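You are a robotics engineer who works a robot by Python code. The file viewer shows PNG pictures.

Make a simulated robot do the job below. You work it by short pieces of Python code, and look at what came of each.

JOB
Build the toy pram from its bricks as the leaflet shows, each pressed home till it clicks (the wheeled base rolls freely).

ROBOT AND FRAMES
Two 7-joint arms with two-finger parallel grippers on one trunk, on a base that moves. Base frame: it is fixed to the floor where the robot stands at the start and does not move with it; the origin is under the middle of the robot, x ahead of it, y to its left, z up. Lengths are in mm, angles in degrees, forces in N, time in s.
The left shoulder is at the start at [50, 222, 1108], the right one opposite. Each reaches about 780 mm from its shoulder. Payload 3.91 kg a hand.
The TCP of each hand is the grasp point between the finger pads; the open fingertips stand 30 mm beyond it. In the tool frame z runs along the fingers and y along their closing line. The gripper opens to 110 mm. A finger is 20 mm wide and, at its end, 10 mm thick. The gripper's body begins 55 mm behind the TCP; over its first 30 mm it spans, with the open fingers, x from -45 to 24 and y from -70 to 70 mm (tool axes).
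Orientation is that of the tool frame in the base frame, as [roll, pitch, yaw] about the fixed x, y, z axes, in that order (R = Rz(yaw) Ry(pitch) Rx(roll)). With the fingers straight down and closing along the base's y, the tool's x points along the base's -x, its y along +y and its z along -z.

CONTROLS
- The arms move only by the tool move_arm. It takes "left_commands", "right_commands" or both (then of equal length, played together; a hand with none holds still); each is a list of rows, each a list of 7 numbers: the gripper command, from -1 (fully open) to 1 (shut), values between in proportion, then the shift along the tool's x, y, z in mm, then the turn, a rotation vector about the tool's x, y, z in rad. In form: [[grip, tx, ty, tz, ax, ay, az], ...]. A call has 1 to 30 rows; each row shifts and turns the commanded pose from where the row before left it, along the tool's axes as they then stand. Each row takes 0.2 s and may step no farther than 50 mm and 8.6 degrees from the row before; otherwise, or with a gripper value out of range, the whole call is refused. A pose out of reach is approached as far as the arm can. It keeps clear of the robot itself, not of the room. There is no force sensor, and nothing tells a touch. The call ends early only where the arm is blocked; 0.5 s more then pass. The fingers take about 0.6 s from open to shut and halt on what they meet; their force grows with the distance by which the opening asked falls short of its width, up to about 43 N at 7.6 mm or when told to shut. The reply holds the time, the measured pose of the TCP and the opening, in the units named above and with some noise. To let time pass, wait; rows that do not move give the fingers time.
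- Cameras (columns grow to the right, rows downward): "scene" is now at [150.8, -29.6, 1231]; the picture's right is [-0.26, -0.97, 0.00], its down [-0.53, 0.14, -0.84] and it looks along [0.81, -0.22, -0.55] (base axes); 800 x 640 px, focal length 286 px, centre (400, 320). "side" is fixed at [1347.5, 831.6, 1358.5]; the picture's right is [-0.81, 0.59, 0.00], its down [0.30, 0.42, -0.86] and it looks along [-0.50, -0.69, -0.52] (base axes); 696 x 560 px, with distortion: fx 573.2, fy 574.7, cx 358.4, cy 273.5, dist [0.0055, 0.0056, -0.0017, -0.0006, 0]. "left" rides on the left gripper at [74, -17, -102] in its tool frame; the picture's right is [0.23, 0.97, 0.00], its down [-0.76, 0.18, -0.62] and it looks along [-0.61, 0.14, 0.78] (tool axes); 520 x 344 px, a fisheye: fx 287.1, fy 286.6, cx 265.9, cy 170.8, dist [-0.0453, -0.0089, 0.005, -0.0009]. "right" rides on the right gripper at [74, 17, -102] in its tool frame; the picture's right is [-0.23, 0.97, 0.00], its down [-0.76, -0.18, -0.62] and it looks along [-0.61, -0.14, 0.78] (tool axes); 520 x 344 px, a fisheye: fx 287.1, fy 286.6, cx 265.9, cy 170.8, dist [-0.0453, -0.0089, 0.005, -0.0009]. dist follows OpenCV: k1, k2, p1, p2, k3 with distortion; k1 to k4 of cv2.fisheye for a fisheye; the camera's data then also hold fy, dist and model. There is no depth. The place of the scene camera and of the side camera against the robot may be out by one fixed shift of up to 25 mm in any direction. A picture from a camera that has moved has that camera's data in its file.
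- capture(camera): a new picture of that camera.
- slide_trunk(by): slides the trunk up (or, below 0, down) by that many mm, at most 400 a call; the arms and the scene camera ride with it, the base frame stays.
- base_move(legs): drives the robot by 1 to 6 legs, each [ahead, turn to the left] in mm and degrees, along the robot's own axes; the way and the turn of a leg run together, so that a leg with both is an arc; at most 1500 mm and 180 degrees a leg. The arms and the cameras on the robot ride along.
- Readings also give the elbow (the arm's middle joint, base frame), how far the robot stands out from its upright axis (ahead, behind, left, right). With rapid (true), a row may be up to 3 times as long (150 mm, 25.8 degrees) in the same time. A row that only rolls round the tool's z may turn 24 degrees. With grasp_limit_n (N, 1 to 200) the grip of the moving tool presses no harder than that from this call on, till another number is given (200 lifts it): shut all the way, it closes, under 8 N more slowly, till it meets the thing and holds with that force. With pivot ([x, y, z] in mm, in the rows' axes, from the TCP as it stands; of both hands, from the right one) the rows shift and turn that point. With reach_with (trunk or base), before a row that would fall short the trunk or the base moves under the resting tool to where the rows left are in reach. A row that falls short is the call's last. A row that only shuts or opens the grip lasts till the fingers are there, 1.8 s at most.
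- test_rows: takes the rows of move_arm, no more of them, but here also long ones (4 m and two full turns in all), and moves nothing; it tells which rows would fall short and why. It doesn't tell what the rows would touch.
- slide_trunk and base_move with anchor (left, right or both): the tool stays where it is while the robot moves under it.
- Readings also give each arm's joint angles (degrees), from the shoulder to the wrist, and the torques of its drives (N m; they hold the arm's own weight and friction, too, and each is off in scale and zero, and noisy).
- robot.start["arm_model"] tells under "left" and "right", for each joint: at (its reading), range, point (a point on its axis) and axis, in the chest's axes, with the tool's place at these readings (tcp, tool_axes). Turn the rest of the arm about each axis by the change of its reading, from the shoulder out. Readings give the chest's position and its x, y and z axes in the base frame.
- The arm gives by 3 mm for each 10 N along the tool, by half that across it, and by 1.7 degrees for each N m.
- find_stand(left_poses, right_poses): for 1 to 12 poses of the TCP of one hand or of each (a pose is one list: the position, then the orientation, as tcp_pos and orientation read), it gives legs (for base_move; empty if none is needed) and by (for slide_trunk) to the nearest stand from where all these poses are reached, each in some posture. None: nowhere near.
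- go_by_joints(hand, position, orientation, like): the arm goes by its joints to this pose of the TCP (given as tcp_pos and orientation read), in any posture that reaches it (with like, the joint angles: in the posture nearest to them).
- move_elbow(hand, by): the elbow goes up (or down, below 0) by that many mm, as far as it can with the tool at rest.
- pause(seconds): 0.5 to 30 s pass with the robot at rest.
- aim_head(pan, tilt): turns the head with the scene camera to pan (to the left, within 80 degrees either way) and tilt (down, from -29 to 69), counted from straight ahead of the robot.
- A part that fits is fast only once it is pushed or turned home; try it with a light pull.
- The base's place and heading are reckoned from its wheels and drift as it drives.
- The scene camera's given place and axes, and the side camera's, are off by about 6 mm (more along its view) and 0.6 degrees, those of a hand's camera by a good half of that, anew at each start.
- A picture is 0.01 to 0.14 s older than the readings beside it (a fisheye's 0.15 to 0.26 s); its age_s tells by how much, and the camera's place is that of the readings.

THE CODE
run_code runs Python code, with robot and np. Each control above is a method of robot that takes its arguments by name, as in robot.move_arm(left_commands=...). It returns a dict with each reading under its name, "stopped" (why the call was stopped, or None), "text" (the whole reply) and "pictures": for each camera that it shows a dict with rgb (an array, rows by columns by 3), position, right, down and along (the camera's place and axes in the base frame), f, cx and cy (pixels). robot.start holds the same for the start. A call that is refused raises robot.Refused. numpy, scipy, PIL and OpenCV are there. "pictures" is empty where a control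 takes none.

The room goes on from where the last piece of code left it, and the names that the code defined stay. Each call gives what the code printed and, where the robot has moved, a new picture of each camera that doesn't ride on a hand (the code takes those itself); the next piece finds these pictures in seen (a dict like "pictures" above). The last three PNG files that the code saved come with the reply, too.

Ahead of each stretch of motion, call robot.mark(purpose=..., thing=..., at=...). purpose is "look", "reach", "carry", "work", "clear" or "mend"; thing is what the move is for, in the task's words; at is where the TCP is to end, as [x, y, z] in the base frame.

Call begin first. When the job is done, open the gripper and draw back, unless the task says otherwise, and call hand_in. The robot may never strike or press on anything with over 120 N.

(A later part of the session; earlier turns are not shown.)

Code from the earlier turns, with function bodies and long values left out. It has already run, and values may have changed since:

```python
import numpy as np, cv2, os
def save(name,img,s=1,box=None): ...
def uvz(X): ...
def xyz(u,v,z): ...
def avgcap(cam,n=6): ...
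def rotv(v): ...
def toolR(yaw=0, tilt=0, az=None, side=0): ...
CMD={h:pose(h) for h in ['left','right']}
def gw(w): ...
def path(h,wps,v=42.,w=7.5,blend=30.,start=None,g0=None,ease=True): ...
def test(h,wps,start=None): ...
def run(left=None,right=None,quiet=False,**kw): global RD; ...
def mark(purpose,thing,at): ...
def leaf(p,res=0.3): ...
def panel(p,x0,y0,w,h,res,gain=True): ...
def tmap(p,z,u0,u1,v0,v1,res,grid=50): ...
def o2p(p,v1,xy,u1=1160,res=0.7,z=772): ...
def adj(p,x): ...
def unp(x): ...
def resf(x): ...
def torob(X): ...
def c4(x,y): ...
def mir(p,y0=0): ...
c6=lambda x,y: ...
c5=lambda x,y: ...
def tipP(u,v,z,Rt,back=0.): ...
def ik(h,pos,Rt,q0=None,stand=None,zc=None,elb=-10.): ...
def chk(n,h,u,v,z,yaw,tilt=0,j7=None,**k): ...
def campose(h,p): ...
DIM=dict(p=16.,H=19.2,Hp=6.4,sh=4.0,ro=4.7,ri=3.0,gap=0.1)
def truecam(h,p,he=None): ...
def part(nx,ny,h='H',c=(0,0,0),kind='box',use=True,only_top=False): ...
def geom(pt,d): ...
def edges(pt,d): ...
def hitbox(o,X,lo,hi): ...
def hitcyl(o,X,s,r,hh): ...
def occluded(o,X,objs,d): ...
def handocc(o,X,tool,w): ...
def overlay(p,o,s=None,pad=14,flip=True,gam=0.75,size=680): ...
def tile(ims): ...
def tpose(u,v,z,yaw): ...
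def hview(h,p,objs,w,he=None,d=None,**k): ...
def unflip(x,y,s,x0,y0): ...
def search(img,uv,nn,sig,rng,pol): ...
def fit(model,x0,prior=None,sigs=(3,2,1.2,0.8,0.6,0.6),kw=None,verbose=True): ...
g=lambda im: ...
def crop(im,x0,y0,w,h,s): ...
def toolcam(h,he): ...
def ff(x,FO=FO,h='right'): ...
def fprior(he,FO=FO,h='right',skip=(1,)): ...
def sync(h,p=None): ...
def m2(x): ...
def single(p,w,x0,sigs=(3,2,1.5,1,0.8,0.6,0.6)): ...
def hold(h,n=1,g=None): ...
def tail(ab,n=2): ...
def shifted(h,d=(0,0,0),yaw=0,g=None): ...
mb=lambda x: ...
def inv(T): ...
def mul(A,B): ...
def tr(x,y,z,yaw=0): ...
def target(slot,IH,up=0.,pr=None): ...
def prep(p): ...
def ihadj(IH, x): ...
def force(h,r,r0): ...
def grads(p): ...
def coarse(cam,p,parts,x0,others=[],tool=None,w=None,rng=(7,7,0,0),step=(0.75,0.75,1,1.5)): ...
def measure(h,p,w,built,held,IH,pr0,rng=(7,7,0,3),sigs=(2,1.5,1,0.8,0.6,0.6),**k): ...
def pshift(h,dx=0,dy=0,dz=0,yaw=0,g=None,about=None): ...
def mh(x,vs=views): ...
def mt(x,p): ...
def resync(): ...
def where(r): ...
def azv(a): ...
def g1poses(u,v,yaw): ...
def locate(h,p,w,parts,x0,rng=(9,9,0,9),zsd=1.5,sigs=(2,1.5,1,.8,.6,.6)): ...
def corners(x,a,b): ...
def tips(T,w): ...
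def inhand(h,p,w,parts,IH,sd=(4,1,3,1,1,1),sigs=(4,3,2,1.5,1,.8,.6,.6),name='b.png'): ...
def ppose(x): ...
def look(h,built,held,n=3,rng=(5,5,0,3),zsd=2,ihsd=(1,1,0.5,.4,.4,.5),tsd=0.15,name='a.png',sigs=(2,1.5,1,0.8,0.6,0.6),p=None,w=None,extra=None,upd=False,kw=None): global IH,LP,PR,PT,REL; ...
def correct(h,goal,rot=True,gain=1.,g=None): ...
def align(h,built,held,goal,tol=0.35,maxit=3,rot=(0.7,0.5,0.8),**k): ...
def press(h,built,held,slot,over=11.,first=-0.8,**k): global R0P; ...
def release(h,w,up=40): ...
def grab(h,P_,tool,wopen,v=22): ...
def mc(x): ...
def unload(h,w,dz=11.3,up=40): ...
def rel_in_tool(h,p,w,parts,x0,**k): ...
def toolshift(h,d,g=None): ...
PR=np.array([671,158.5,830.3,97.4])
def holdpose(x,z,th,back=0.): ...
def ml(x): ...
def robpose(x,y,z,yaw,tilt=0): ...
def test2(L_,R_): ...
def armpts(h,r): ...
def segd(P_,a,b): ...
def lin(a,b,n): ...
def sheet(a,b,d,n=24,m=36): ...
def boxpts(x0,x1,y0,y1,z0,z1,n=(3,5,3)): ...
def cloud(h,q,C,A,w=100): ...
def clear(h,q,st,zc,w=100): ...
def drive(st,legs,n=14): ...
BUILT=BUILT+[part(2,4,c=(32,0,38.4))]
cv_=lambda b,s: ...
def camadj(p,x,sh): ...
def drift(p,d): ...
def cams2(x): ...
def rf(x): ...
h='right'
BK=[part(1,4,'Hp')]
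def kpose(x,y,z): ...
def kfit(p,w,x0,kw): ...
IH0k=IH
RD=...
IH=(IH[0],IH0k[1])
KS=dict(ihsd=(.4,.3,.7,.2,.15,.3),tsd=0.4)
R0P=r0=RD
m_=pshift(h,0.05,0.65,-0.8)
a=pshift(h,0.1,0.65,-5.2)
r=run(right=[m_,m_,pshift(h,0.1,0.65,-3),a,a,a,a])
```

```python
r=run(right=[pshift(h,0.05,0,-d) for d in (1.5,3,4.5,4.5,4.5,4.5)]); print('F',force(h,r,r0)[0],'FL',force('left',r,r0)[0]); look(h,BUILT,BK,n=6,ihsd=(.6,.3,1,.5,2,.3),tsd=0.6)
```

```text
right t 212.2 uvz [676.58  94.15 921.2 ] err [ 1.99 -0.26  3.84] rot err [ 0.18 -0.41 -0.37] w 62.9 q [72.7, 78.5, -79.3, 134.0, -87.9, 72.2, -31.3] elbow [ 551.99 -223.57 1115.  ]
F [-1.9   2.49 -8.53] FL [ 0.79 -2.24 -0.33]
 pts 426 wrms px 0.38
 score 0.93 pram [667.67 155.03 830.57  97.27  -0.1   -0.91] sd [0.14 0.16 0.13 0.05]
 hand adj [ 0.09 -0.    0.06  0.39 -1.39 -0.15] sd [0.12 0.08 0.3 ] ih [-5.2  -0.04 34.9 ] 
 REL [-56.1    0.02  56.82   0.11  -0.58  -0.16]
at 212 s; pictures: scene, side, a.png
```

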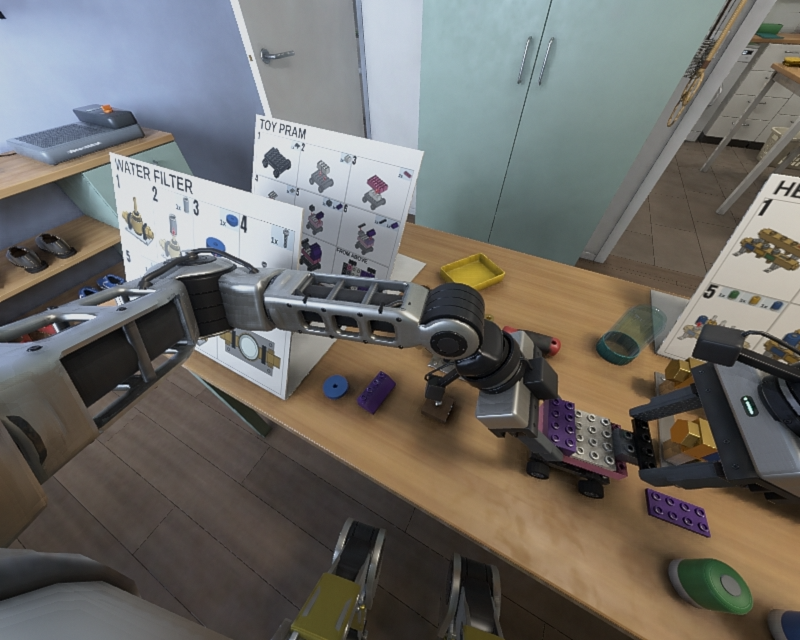

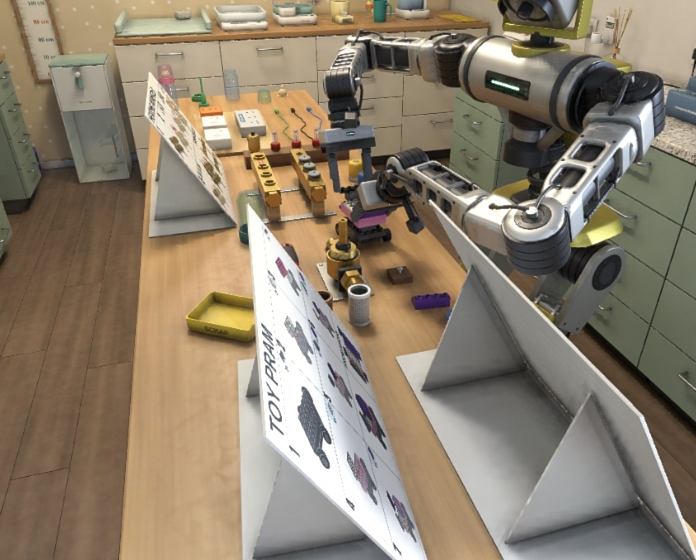

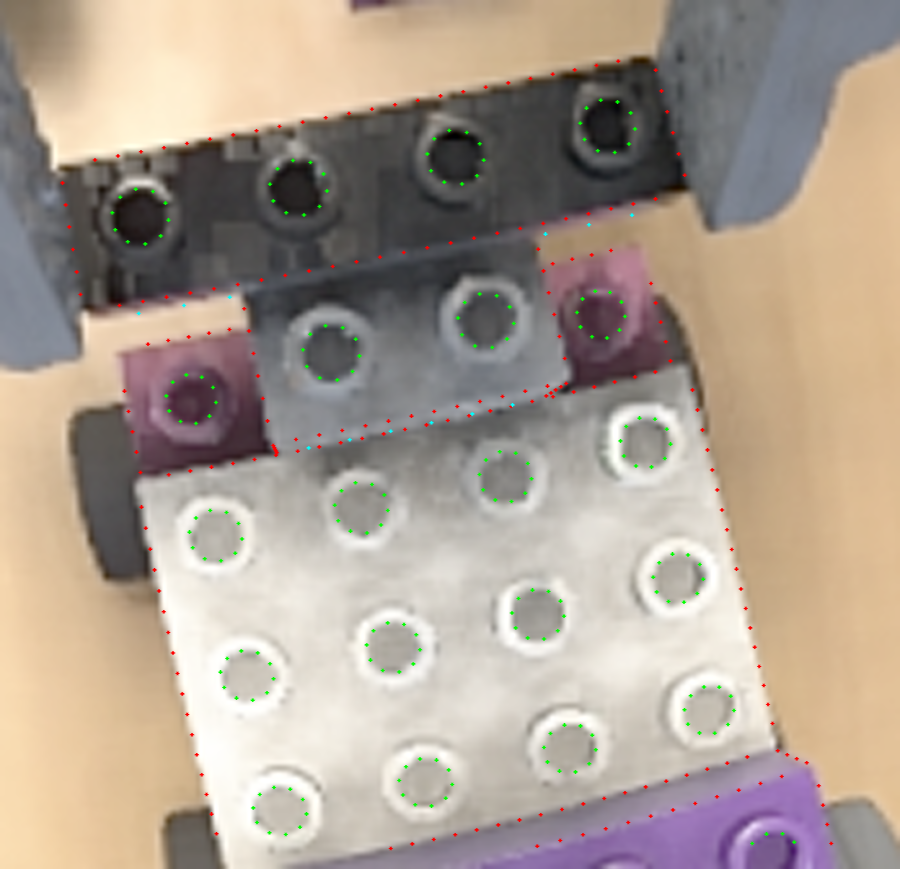

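```python
r=run(right=[pshift(h,0.05,0,-d) for d in (1.5,3,3,3,3)]); print('F',force(h,r,r0)[0],'FL',force('left',r,r0)[0]); look(h,BUILT,BK,n=6,ihsd=(.6,.3,1,.5,2,.3),tsd=0.6)
save('b.png',avgcap('left',4)['rgb'],4,(170,100,350,230))
```

```text
right t 213.3 uvz [676.65  93.96 921.1 ] err [ 2.06 -0.5   6.74] rot err [ 0.46 -0.18 -0.31] w 62.9 q [72.6, 78.7, -79.3, 133.8, -87.6, 71.9, -31.7] elbow [ 554.48 -221.62 1117.9 ]
F [ -0.78   0.91 -12.92] FL [ 0.08 -1.92 -0.09]
 pts 426 wrms px 0.40
 score 0.91 pram [667.37 155.69 829.47  97.27  -0.05  -1.07] sd [0.13 0.18 0.13 0.05]
 hand adj [ 0.07  0.01  0.11  0.41 -1.26 -0.15] sd [0.13 0.09 0.32] ih [-5.2  -0.05 34.85] 
 REL [-56.14   0.03  56.8    0.21  -0.58  -0.17]
at 213 s; pictures: scene, side, a.png, b.png
```

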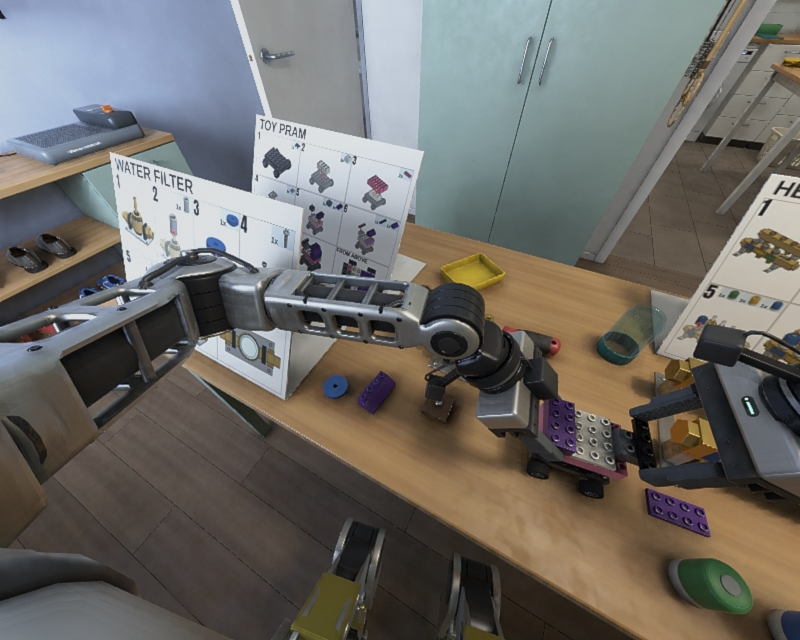

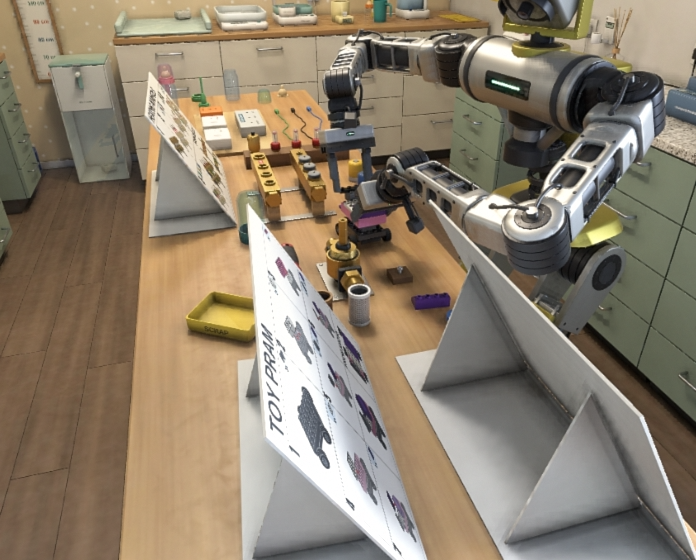

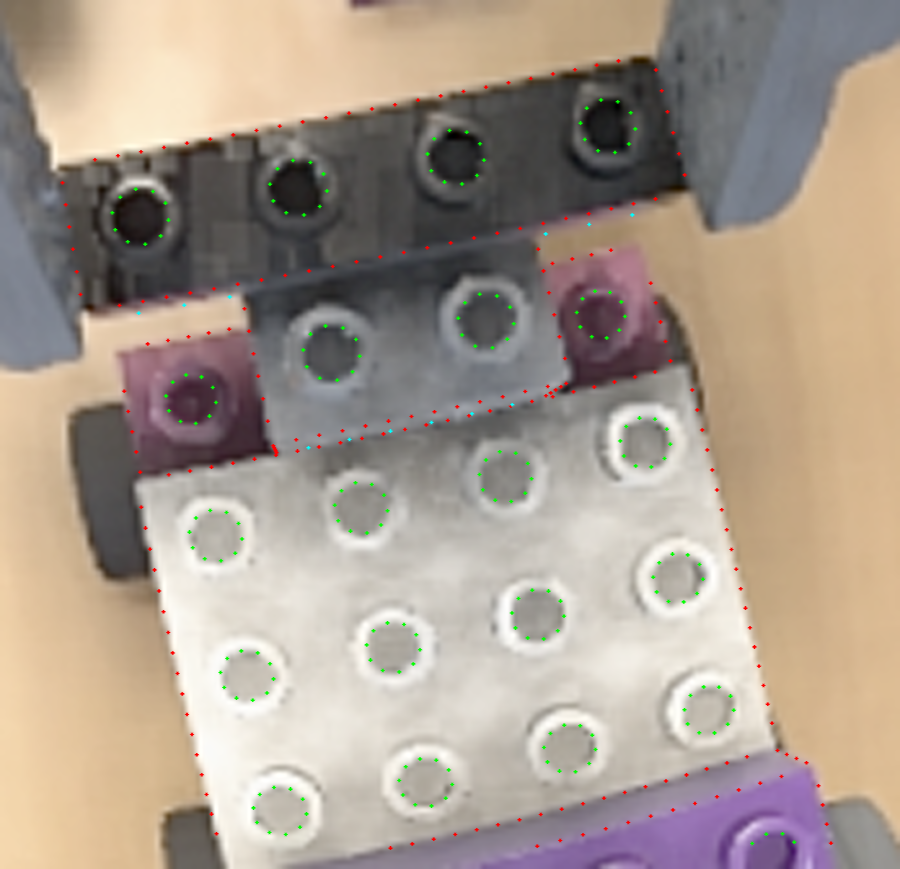

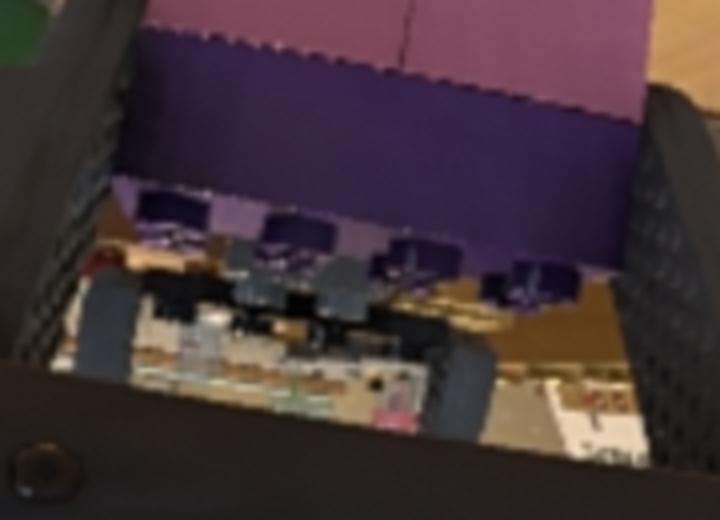

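```python
SL=[part(2,4,kind='slope')]
xs0=np.array([619,440,798,-95.])
Rs_=toolR(85,0); Pl,Rl=robpose(250,330,1020,-12)
stn=(*uvz(RD['chest position'])[:2],RD['robot x, y, heading'][2]+19.5)
r_st=(CMD[h][0]+[0,0,6.2],CMD[h][1])
Rw=[(r_st[0]+[0,0,30],r_st[1],gw(82)),(xyz(670,150,1000),toolR(-40,-5),gw(82)),(xyz(640,330,975),toolR(35,0),gw(84)),(tipP(619,441,850,Rs_),Rs_,gw(84))]
Ra=path(h,Rw,v=36,w=7.8,start=r_st,g0=gw(82),blend=25)
l_st=(CMD['left'][0]+[0,0,2],CMD['left'][1])
Lw=[(l_st[0]-l_st[1][:,2]*55,l_st[1],gw(85)),(xyz(600,370,1000),toolR(-45,22),gw(85)),(Pl,Rl,gw(85))]
La=path('left',Lw,v=38,start=l_st,g0=gw(85),blend=22)
print(len(La),len(Ra))
ql=RD['left_joint angles']; qr=RD['right_joint angles']; C_=xyz(stn[0],stn[1],1134); A_=rotv([0,0,np.radians(stn[2]-19.5)])
for i in range(len(Ra)):
    a=La[min(i,len(La)-1)]; b=Ra[i]
    ql,e1,b1,_=ik('left',a[0],a[1],q0=ql,stand=stn,zc=1134); qr,e2,b2,_=ik(h,b[0],b[1],q0=qr,stand=stn,zc=1134)
    Sl=cloud('left',ql,C_,A_,85)[0]; Sr=cloud(h,qr,C_,A_,84)[0]
    dd=np.linalg.norm(Sl[:,None,:3]-Sr[None,:,:3],axis=2)-Sl[:,None,3]-Sr[None,:,3]
    if i%2==0 or i==len(Ra)-1: print(i,round(dd.min()),clear('left',ql,stn,1134,85),clear(h,qr,stn,1134,84),b1,b2,round(qr[6]))
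print(ql.round(),qr.round())
test2(La,Ra)
```

```text
17 25
0 78 (23, 'waterleaf', 'elbow') (79, 'mani', 'body') [] [] -31
2 105 (51, 'waterleaf', 'elbow') (114, 'mani', 'finger') [] [] -35
4 101 (67, 'stem', 'finger') (134, 'mani', 'finger') [] [] -43
6 94 (97, 'stem', 'finger') (140, 'stem', 'finger') [] [] -50
8 82 (120, 'waterleaf', 'body') (117, 'stem', 'finger') [] [] -58
10 112 (82, 'waterleaf', 'finger') (96, 'stem', 'finger') [4] [] -68
12 149 (69, 'waterleaf', 'finger') (97, 'stem', 'finger') [4] [] -78
14 177 (105, 'waterleaf', 'finger') (112, 'stem', 'finger') [3] [] -89
16 185 (129, 'waterleaf', 'finger') (86, 'stem', 'finger') [1, 3] [] -102
18 142 (129, 'waterleaf', 'finger') (72, 'stem', 'finger') [1, 3] [] -116
20 113 (129, 'waterleaf', 'finger') (90, 'stem', 'finger') [1, 3] [] -131
22 103 (129, 'waterleaf', 'finger') (92, 'cart', 'finger') [1, 3] [] -147
24 91 (129, 'waterleaf', 'finger') (81, 'waterleaf', 'body') [1, 3] [] -157
[ 236.   83. -218.  140.  107.  -98.   33.] [  82.   -8.  -95.   87.  -98.   86. -157.]
25 left hand would fall short: row 11, 12 (row 11: joint 4 at its end (1 is at the shoulder); short by 36.0 mm and 6.0 degrees; another posture of the arm reaches the last pose; with reach_with the robot looks for a place from which the rows are in reach)
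at 213 s; pictures: scene, side
```

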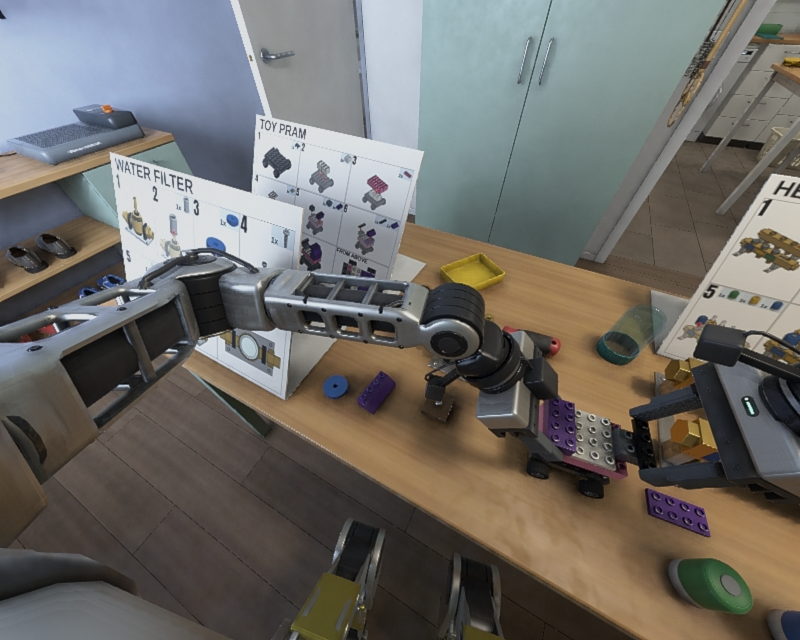

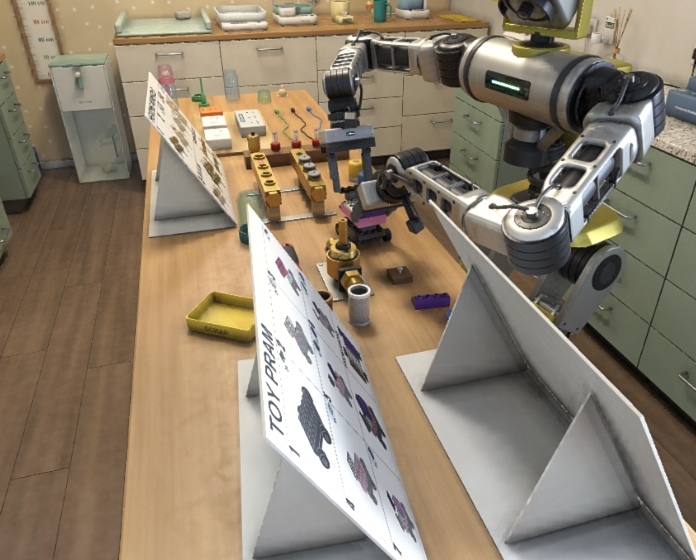

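```python
Pl,Rl=xyz(555,640,1030),toolR(0,0)
Lw=[(l_st[0]-l_st[1][:,2]*55,l_st[1],gw(85)),(xyz(612,370,1000),toolR(-45,22),gw(85)),(xyz(590,490,1030),toolR(-15,3),gw(85)),(Pl,Rl,gw(85))]
La=path('left',Lw,v=38,start=l_st,g0=gw(85),blend=22)
ql=RD['left_joint angles']; qr=RD['right_joint angles']
for i in range(len(Ra)):
    a=La[min(i,len(La)-1)]; b=Ra[i]
    ql,e1,b1,_=ik('left',a[0],a[1],q0=ql,stand=stn,zc=1134); qr,e2,b2,_=ik(h,b[0],b[1],q0=qr,stand=stn,zc=1134)
    Sl=cloud('left',ql,C_,A_,85)[0]; Sr=cloud(h,qr,C_,A_,84)[0]
    dd=np.linalg.norm(Sl[:,None,:3]-Sr[None,:,:3],axis=2)-Sl[:,None,3]-Sr[None,:,3]
    if i%2==0 or i==len(Ra)-1: print(i,round(dd.min()),clear('left',ql,stn,1134,85),b1,b2,ql.round())
ok=test2(La,Ra)
```

```text
0 78 (23, 'waterleaf', 'elbow') [] [] [ 78.  22. -98. 113.  77. -38.  -3.]
2 106 (52, 'waterleaf', 'elbow') [] [] [ 82.  31. -94. 122.  80. -45.   2.]
4 101 (62, 'stem', 'finger') [] [] [ 86.  36. -90. 131.  77. -57.  20.]
6 89 (95, 'stem', 'finger') [] [] [ 90.  40. -85. 136.  80. -71.  34.]
8 74 (113, 'waterleaf', 'body') [] [] [ 93.  44. -80. 138.  88. -82.  43.]
10 95 (83, 'waterleaf', 'finger') [] [] [ 96.  50. -79. 136.  97. -90.  47.]
12 98 (47, 'waterleaf', 'finger') [] [] [ 99.  56. -80. 133. 103. -97.  51.]
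14 135 (59, 'waterleaf', 'finger') [] [] [106.  71. -87. 132. 105. -98.  43.]
16 160 (79, 'waterleaf', 'finger') [] [] [ 129.   82. -112.  128.  104.  -99.   33.]
18 138 (83, 'waterleaf', 'finger') [] [] [ 138.   83. -121.  127.  104. -100.   32.]
20 120 (83, 'waterleaf', 'finger') [] [] [ 138.   83. -121.  127.  104. -100.   32.]
22 105 (83, 'waterleaf', 'finger') [] [] [ 138.   83. -121.  127.  104. -100.   32.]
24 89 (83, 'waterleaf', 'finger') [] [] [ 138.   83. -121.  127.  104. -100.   32.]
25 every row is in reach
at 213 s; pictures: scene, side
```

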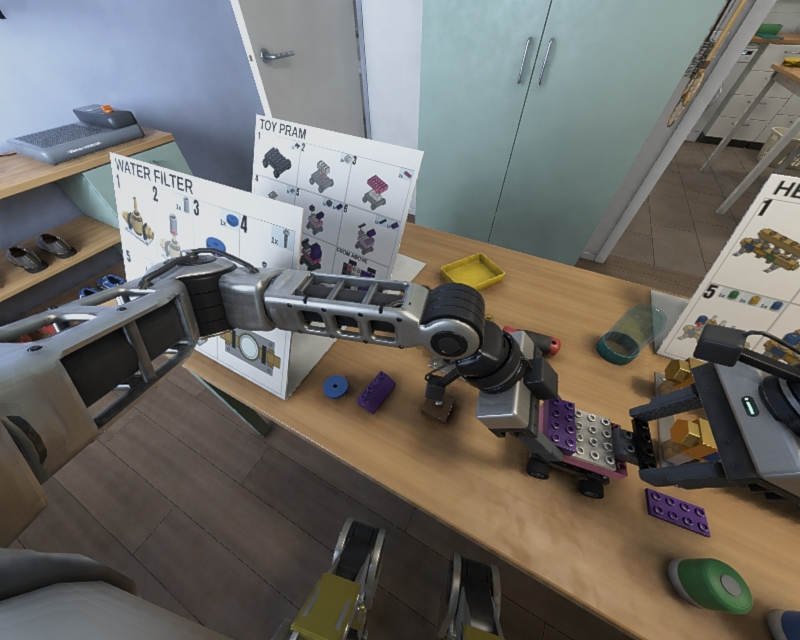

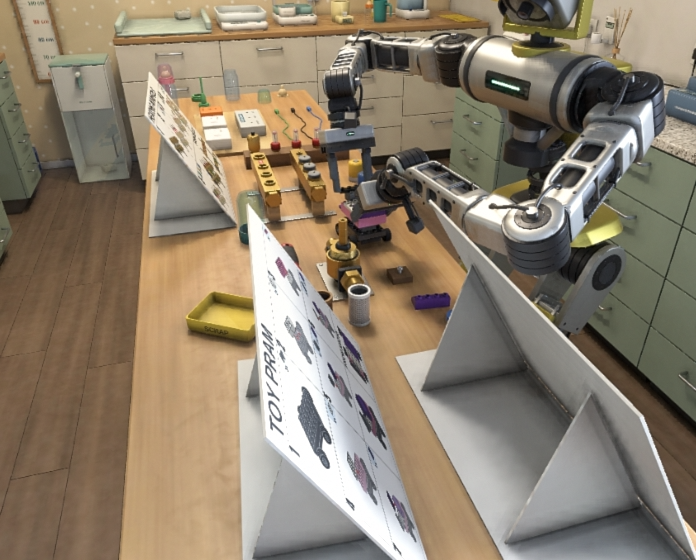

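```python
BUILT=BUILT+[part(1,4,'Hp',c=(-56,0,57.6))]
mark('clear','black handle plate',r_st[0]+[0,0,30])
r=run(right=[(CMD[h][0]+[0,0,3.5],CMD[h][1],1.),(r_st[0],r_st[1],1.),(r_st[0],r_st[1],1.),(r_st[0],r_st[1],gw(82))])
r=run(left=[(l_st[0],l_st[1],gw(72)),(l_st[0],l_st[1],gw(85))],grasp_limit_n=200)
p=avgcap(h,4); look(h,BUILT,None,p=p,tsd=0.4)
if r['left_grip_width']>80 and r['right_grip_width']>78:
    Pl=xyz(560,610,1030); Lw[-1]=(Pl,Rl,gw(85))
    La=path('left',Lw,v=38,blend=22); Ra=path(h,Rw,v=36,w=7.8,blend=25)
    mark('reach','purple slope',tipP(619,441,804,Rs_))
    r=run(left=La,right=tail(Ra,3))
    p=avgcap(h,5); save('b.png',p['rgb'],2)
```

```text
right t 214.4 uvz [676.53  93.7  921.5 ] err [ 1.94 -0.76  0.94] rot err [ 0.15 -0.13 -0.18] w 81.9 q [72.7, 78.5, -79.2, 133.9, -87.5, 72.4, -31.4] elbow [ 554.79 -222.79 1114.5 ]
left t 215.1 uvz [661.91 208.08 889.4 ] err [ 2.78  1.47 -0.11] rot err [-0.15 -0.38 -0.11] w 85.4 q [64.8, 20.9, -86.4, 111.5, 71.0, -48.3, -7.5] elbow [ 561.38  618.68 1015.5 ]
 pts 436 wrms px 0.38
 score 0.92 pram [667.14 153.97 830.04  97.3   -0.07  -0.87] sd [0.1  0.12 0.09 0.05]
left t 220.7 uvz [ 560.18  610.09 1030.7 ] err [0.18 0.09 0.7 ] rot err [ 0. -0. -0.] w 85.4 q [88.8, 79.8, -70.6, 130.6, 102.0, -103.9, 40.1] elbow [ 333.91  775.44 1145.3 ]
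right t 220.7 uvz [619.15 440.86 878.8 ] err [ 0.15 -0.14 -1.2 ] rot err [-0.14 -0.49  0.2 ] w 82.9 q [79.7, -7.7, -94.1, 87.3, -100.6, 87.1, -157.2] elbow [ 688.41  164.11 1090.5 ]
at 221 s; pictures: scene, side, a.png, b.png
```

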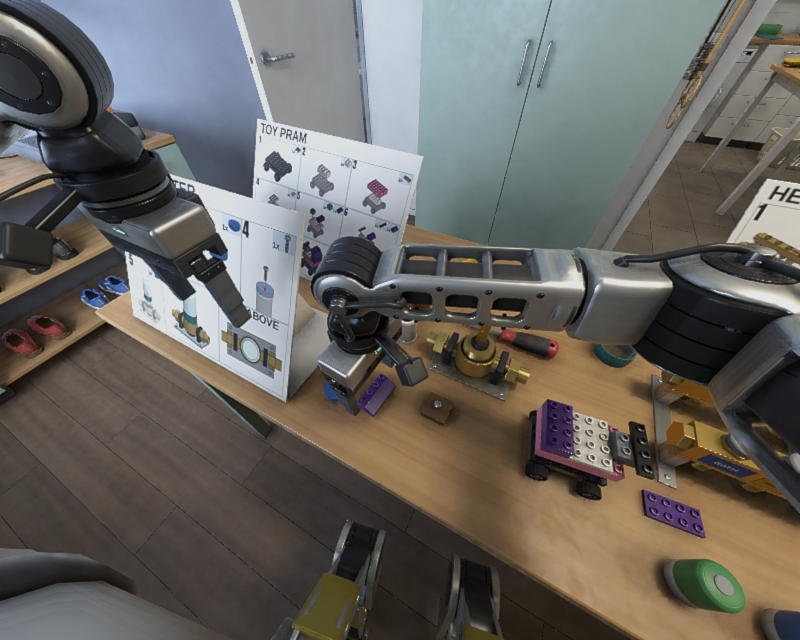

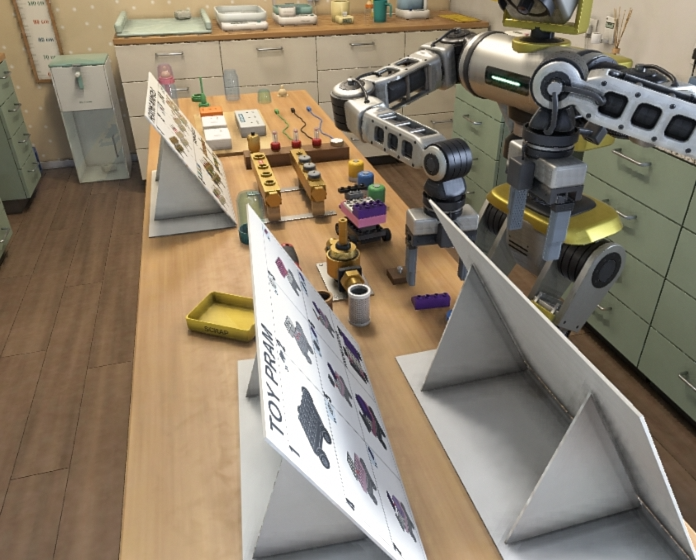

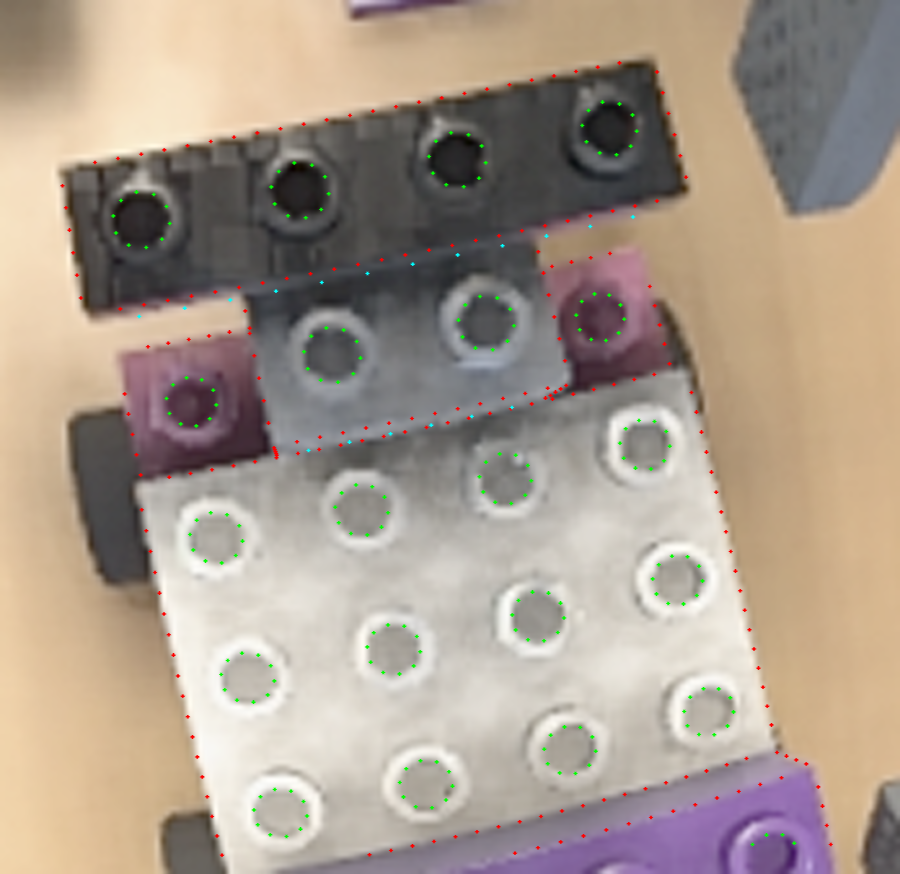

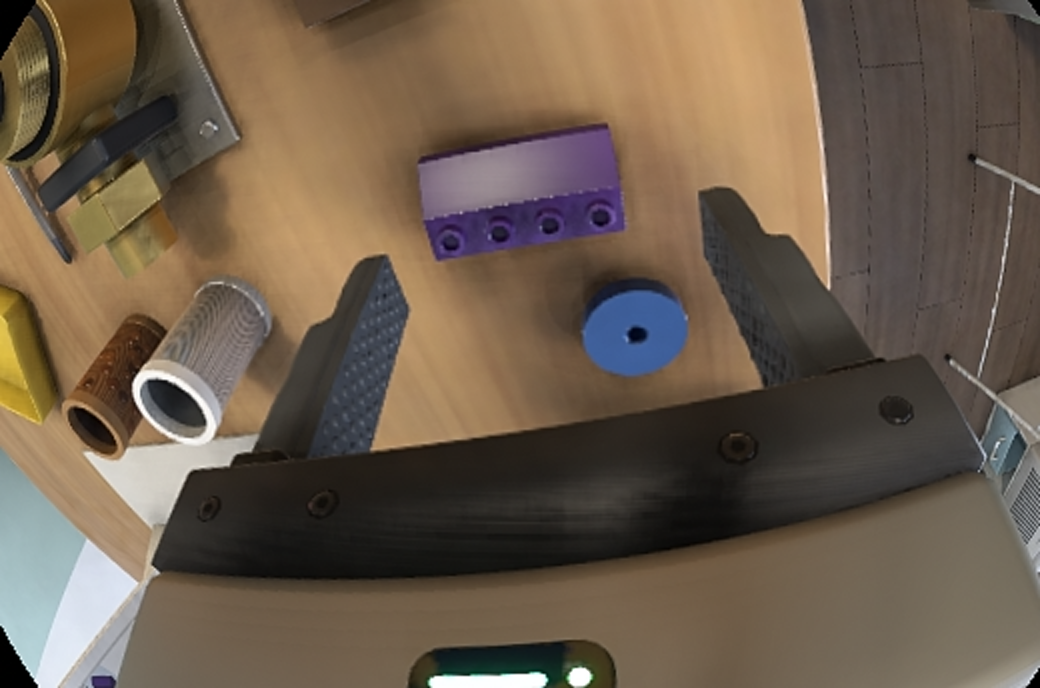

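```python
xs,im=locate(h,p,82.9,SL,[619,440,798,-96],rng=(9,9,0,6),zsd=1.5); save('a.png',cv2.resize(im,None,fx=1.8,fy=1.8))
m=campose(h,p); print(uvz(m[0]),uvz(m[0]-CMD[h][0]))
```

```text
[626.99 438.76 798.1  -96.96] sd [0.08 0.12 0.27 0.12] score 0.92
[619.25 441.49 879.49] [ 0.25  0.49 -0.51]
at 221 s; pictures: a.png
```

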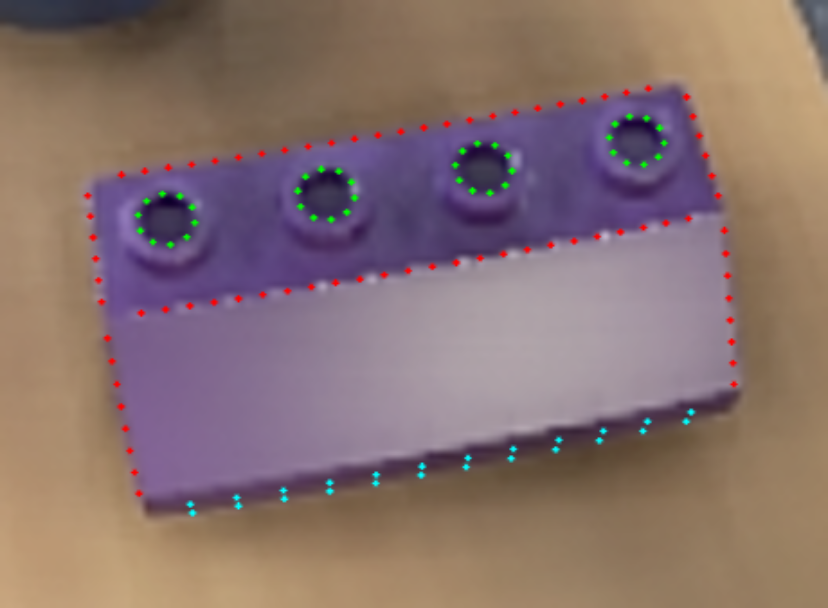

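```python
best=None
for lip in (5,5.7,6.4,7):
    DIM['lip']=lip
    x,sd,o=fit(lambda x:[hview(h,p,[(SL,tpose(*x))],82.9)],xs,sigs=(1,.8,.6,.6),prior=lambda x:(x[2]-798)/1.5); print(lip,x)
    if lip==6.4: save('a.png',overlay(p,o[0],size=800)); xs=x
DIM['lip']=6.4
Ps=tpose(*xs); Rg=toolR(xs[3]+180,0); G=Ps[0]+Ps[1]@np.array([-1.5,0,0])+[0,0,36.]
mark('reach','purple slope',G)
IH=grab(h,Ps,(G,Rg),80)
p=avgcap(h,5); IH=inhand(h,p,RD['right_grip_width'],SL,IH,sd=(3,1,3,.5,.5,.7))
```

```text
pts 140 wrms px 0.37
5 [627.16 439.2  797.27 -97.03]
 pts 140 wrms px 0.31
5.7 [627.15 439.22 797.24 -97.04]
 pts 140 wrms px 0.28
6.4 [627.13 439.19 797.28 -97.03]
 pts 140 wrms px 0.26
7 [627.09 439.12 797.4  -97.02]
right t 222.7 uvz [629.63 438.53 832.9 ] err [ 2.32 -2.15 -0.38] rot err [-0.33 -0.26 -0.17] w 62.6 q [75.9, -7.4, -97.3, 83.7, -103.5, 83.5, -157.8] elbow [ 684.78  156.67 1058.6 ]
 pts 140 wrms px 0.35
adj [-0.99 -0.14  1.67  0.18 -0.32 -0.18] sd [0.12 0.09 0.16 0.32 0.29 0.23] pos [ 0.51  0.14 34.33]
at 223 s; pictures: scene, side, a.png, b.png
```

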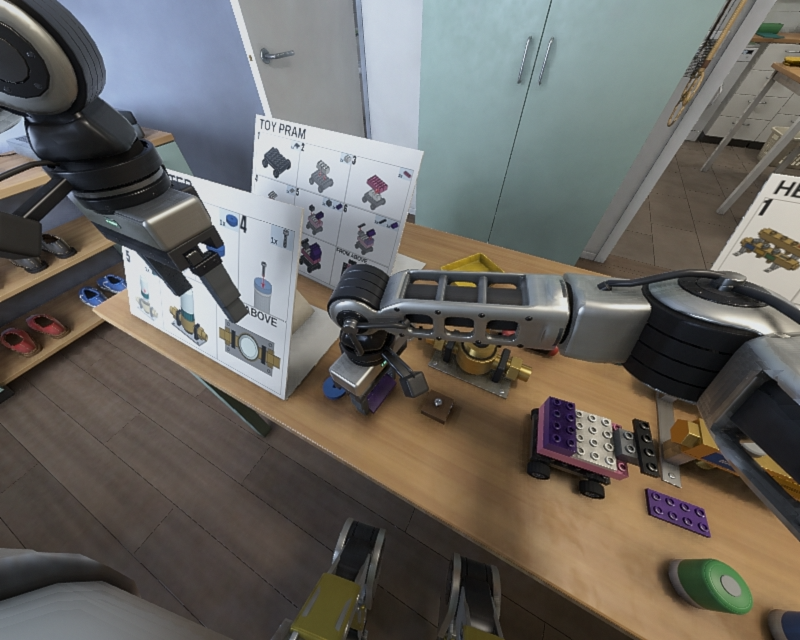

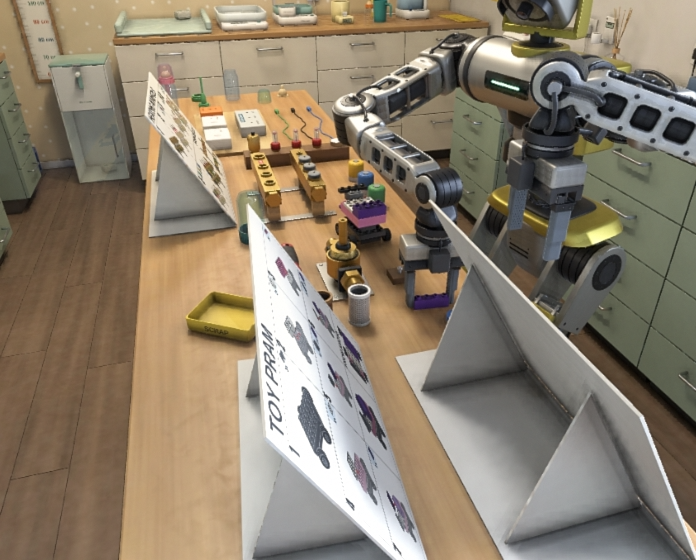

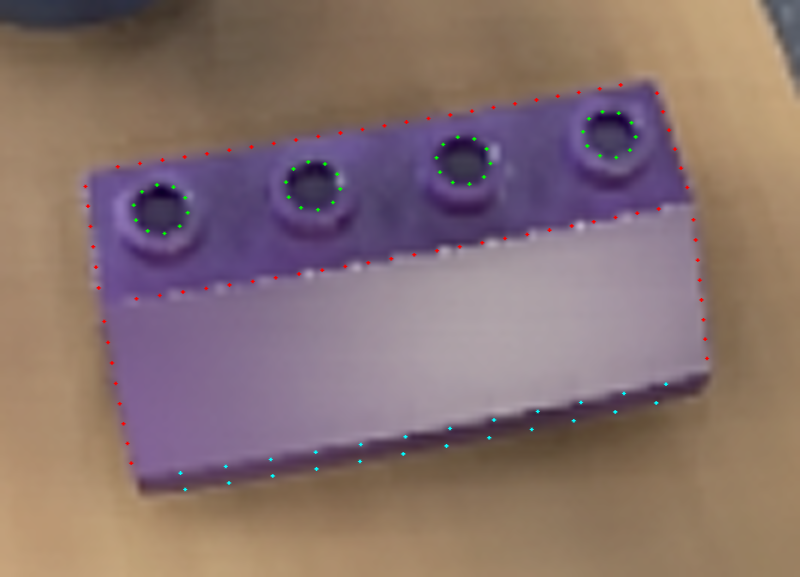

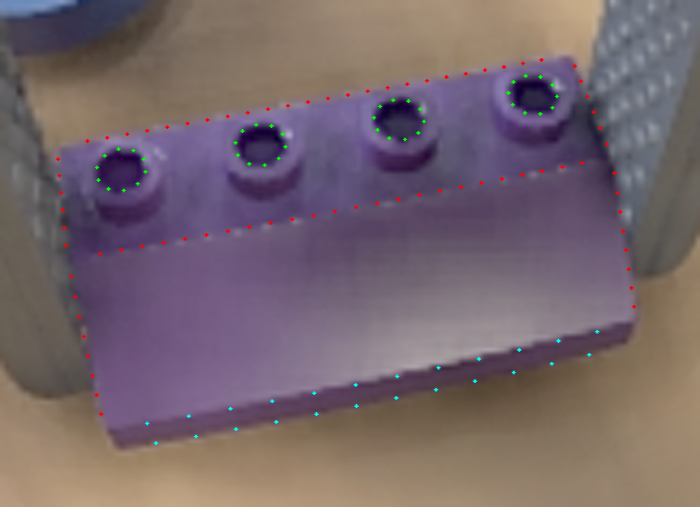

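```python
slot=(32,0,57.6); PR[2]=830.3
T1=target(slot,IH,up=13)
wps=[(CMD[h][0]+[0,0,45],CMD[h][1],1.),(xyz(645,330,950),toolR(15,0),1.),(T1[0]+[0,0,32],toolR(PR[3]-180+8,0),1.),(T1[0],T1[1],1.)]
Ra=path(h,wps,v=34,w=7.9,blend=20); print(len(Ra),uvz(T1[0]))
qr=RD['right_joint angles']; cl=[]
for b in Ra:
    qr,e2,b2,_=ik(h,b[0],b[1],q0=qr,stand=stn,zc=1134); cl.append(clear(h,qr,stn,1134,64))
print(min(cl),qr.round())
if 'every row' in test(h,wps)['text']:
    mark('carry','purple slope',T1[0]-[0,0,13])
    r=run(right=tail(Ra,3))
    KS=dict(ihsd=(1,1,0.7,.4,.6,.5),tsd=0.4)
    look(h,BUILT,SL,n=6,rng=(6,6,0,3),**KS); save('b.png',LP['rgb'],2)
```

```text
24 [662.87 185.36 935.23]
(71, 'stem', 'body') [ 86.  45. -88. 130. -93.  92.  -0.]
every row is in reach
right t 228.2 uvz [664.9  184.64 934.8 ] err [ 2.03 -0.72 -0.43] rot err [0.1  0.09 0.02] w 62.6 q [79.7, 44.5, -80.3, 129.9, -94.3, 96.9, -0.7] elbow [ 678.35 -102.86 1091.5 ]
 pts 409 wrms px 0.36
 score 0.80 pram [667.86 153.1  830.39  97.37  -0.27  -0.25] sd [0.12 0.09 0.12 0.07]
 hand adj [ 0.19  0.21 -0.12  0.11 -0.52  0.07] sd [0.12 0.07 0.15] ih [ 0.7  -0.07 34.44] 
 REL [32.21 -0.84 70.59  0.25 -0.31  0.03]
at 228 s; pictures: scene, side, a.png, b.png
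```

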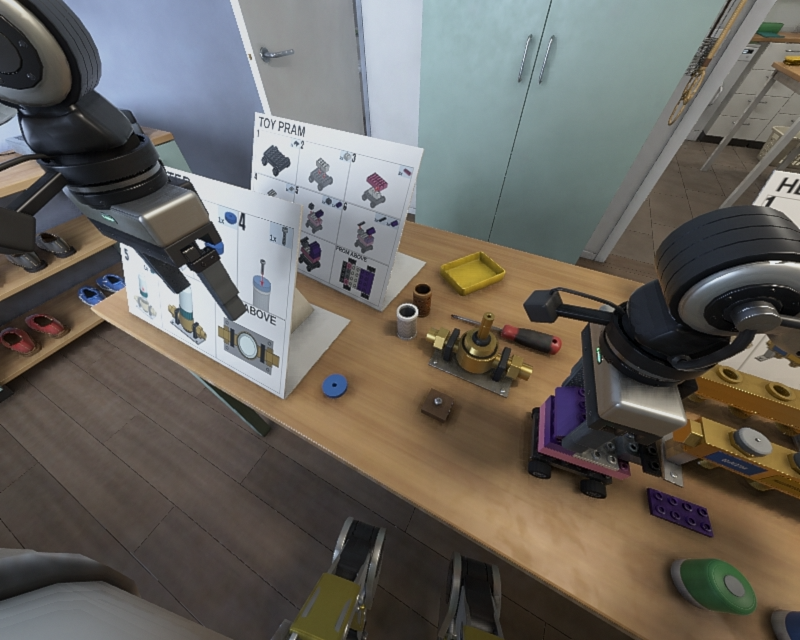

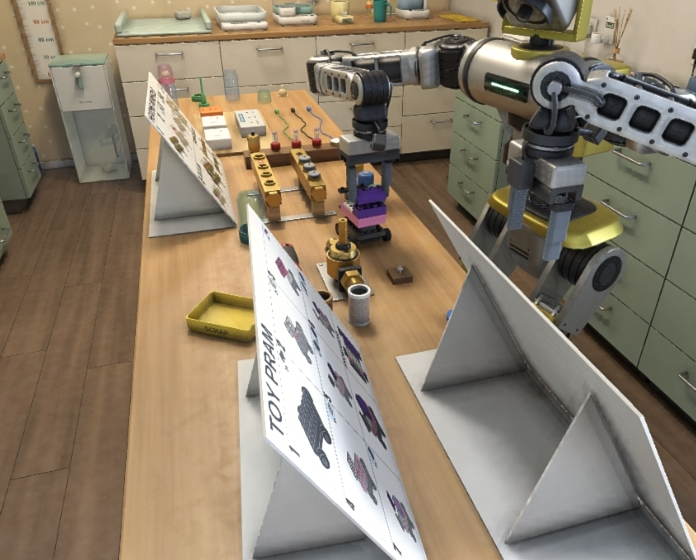

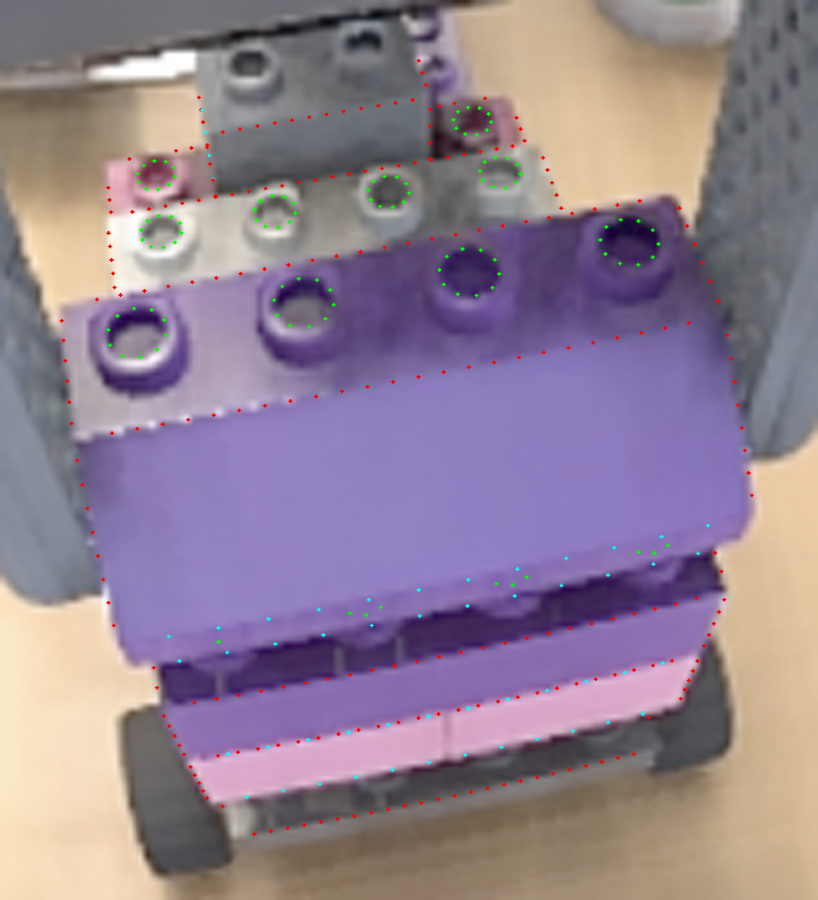

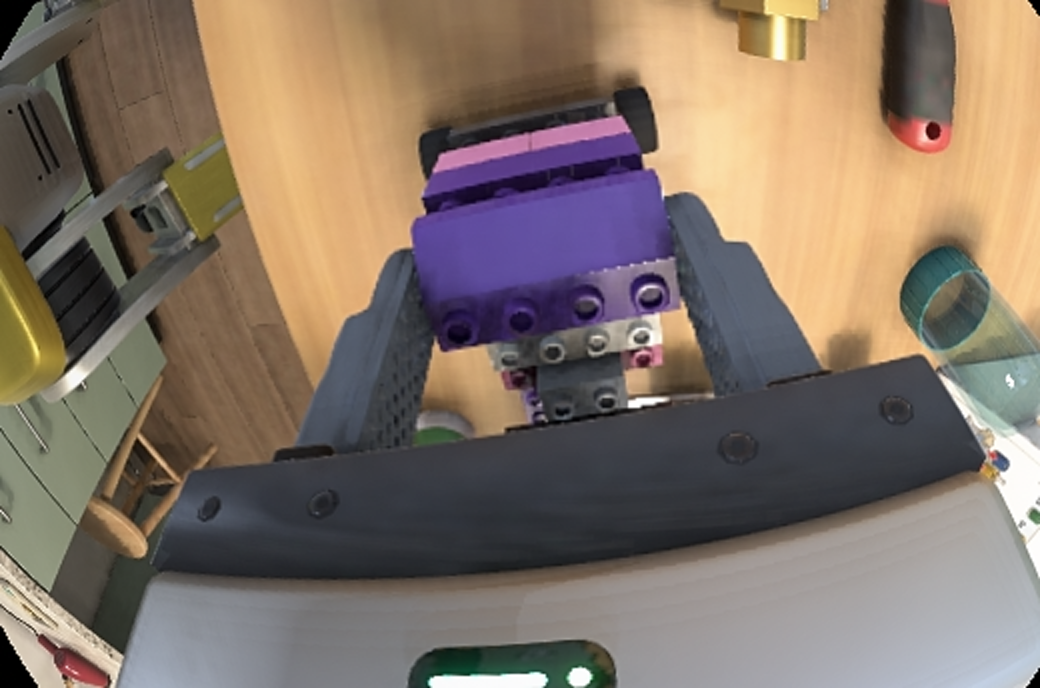

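```python
IH=(np.array([0.6,0.,34.4]),IH[1])
mark('work','purple slope',CMD[h][0]-[0,0,13])
a=pshift(h,-0.15,0.75,-7.7)
r=run(right=tail(path(h,[a],v=5),3)); look(h,BUILT,SL,n=6,**KS)
```

```text
right t 229.7 uvz [665.16 184.52 926.6 ] err [ 3.01 -0.6  -0.93] rot err [0.1  0.09 0.12] w 62.6 q [78.8, 44.6, -81.0, 130.0, -95.7, 96.2, -0.9] elbow [ 677.53 -101.46 1089.7 ]
 pts 412 wrms px 0.36
 score 0.86 pram [668.58 153.2  829.56  97.4    0.    -0.32] sd [0.1  0.09 0.11 0.06]
 hand adj [ 0.12  0.08 -0.06  0.14 -0.6   0.08] sd [0.11 0.07 0.14] ih [ 0.72 -0.08 34.46] 
 REL [32.12  0.   62.8   0.1  -0.32  0.09]
at 230 s; pictures: scene, side, a.png
```

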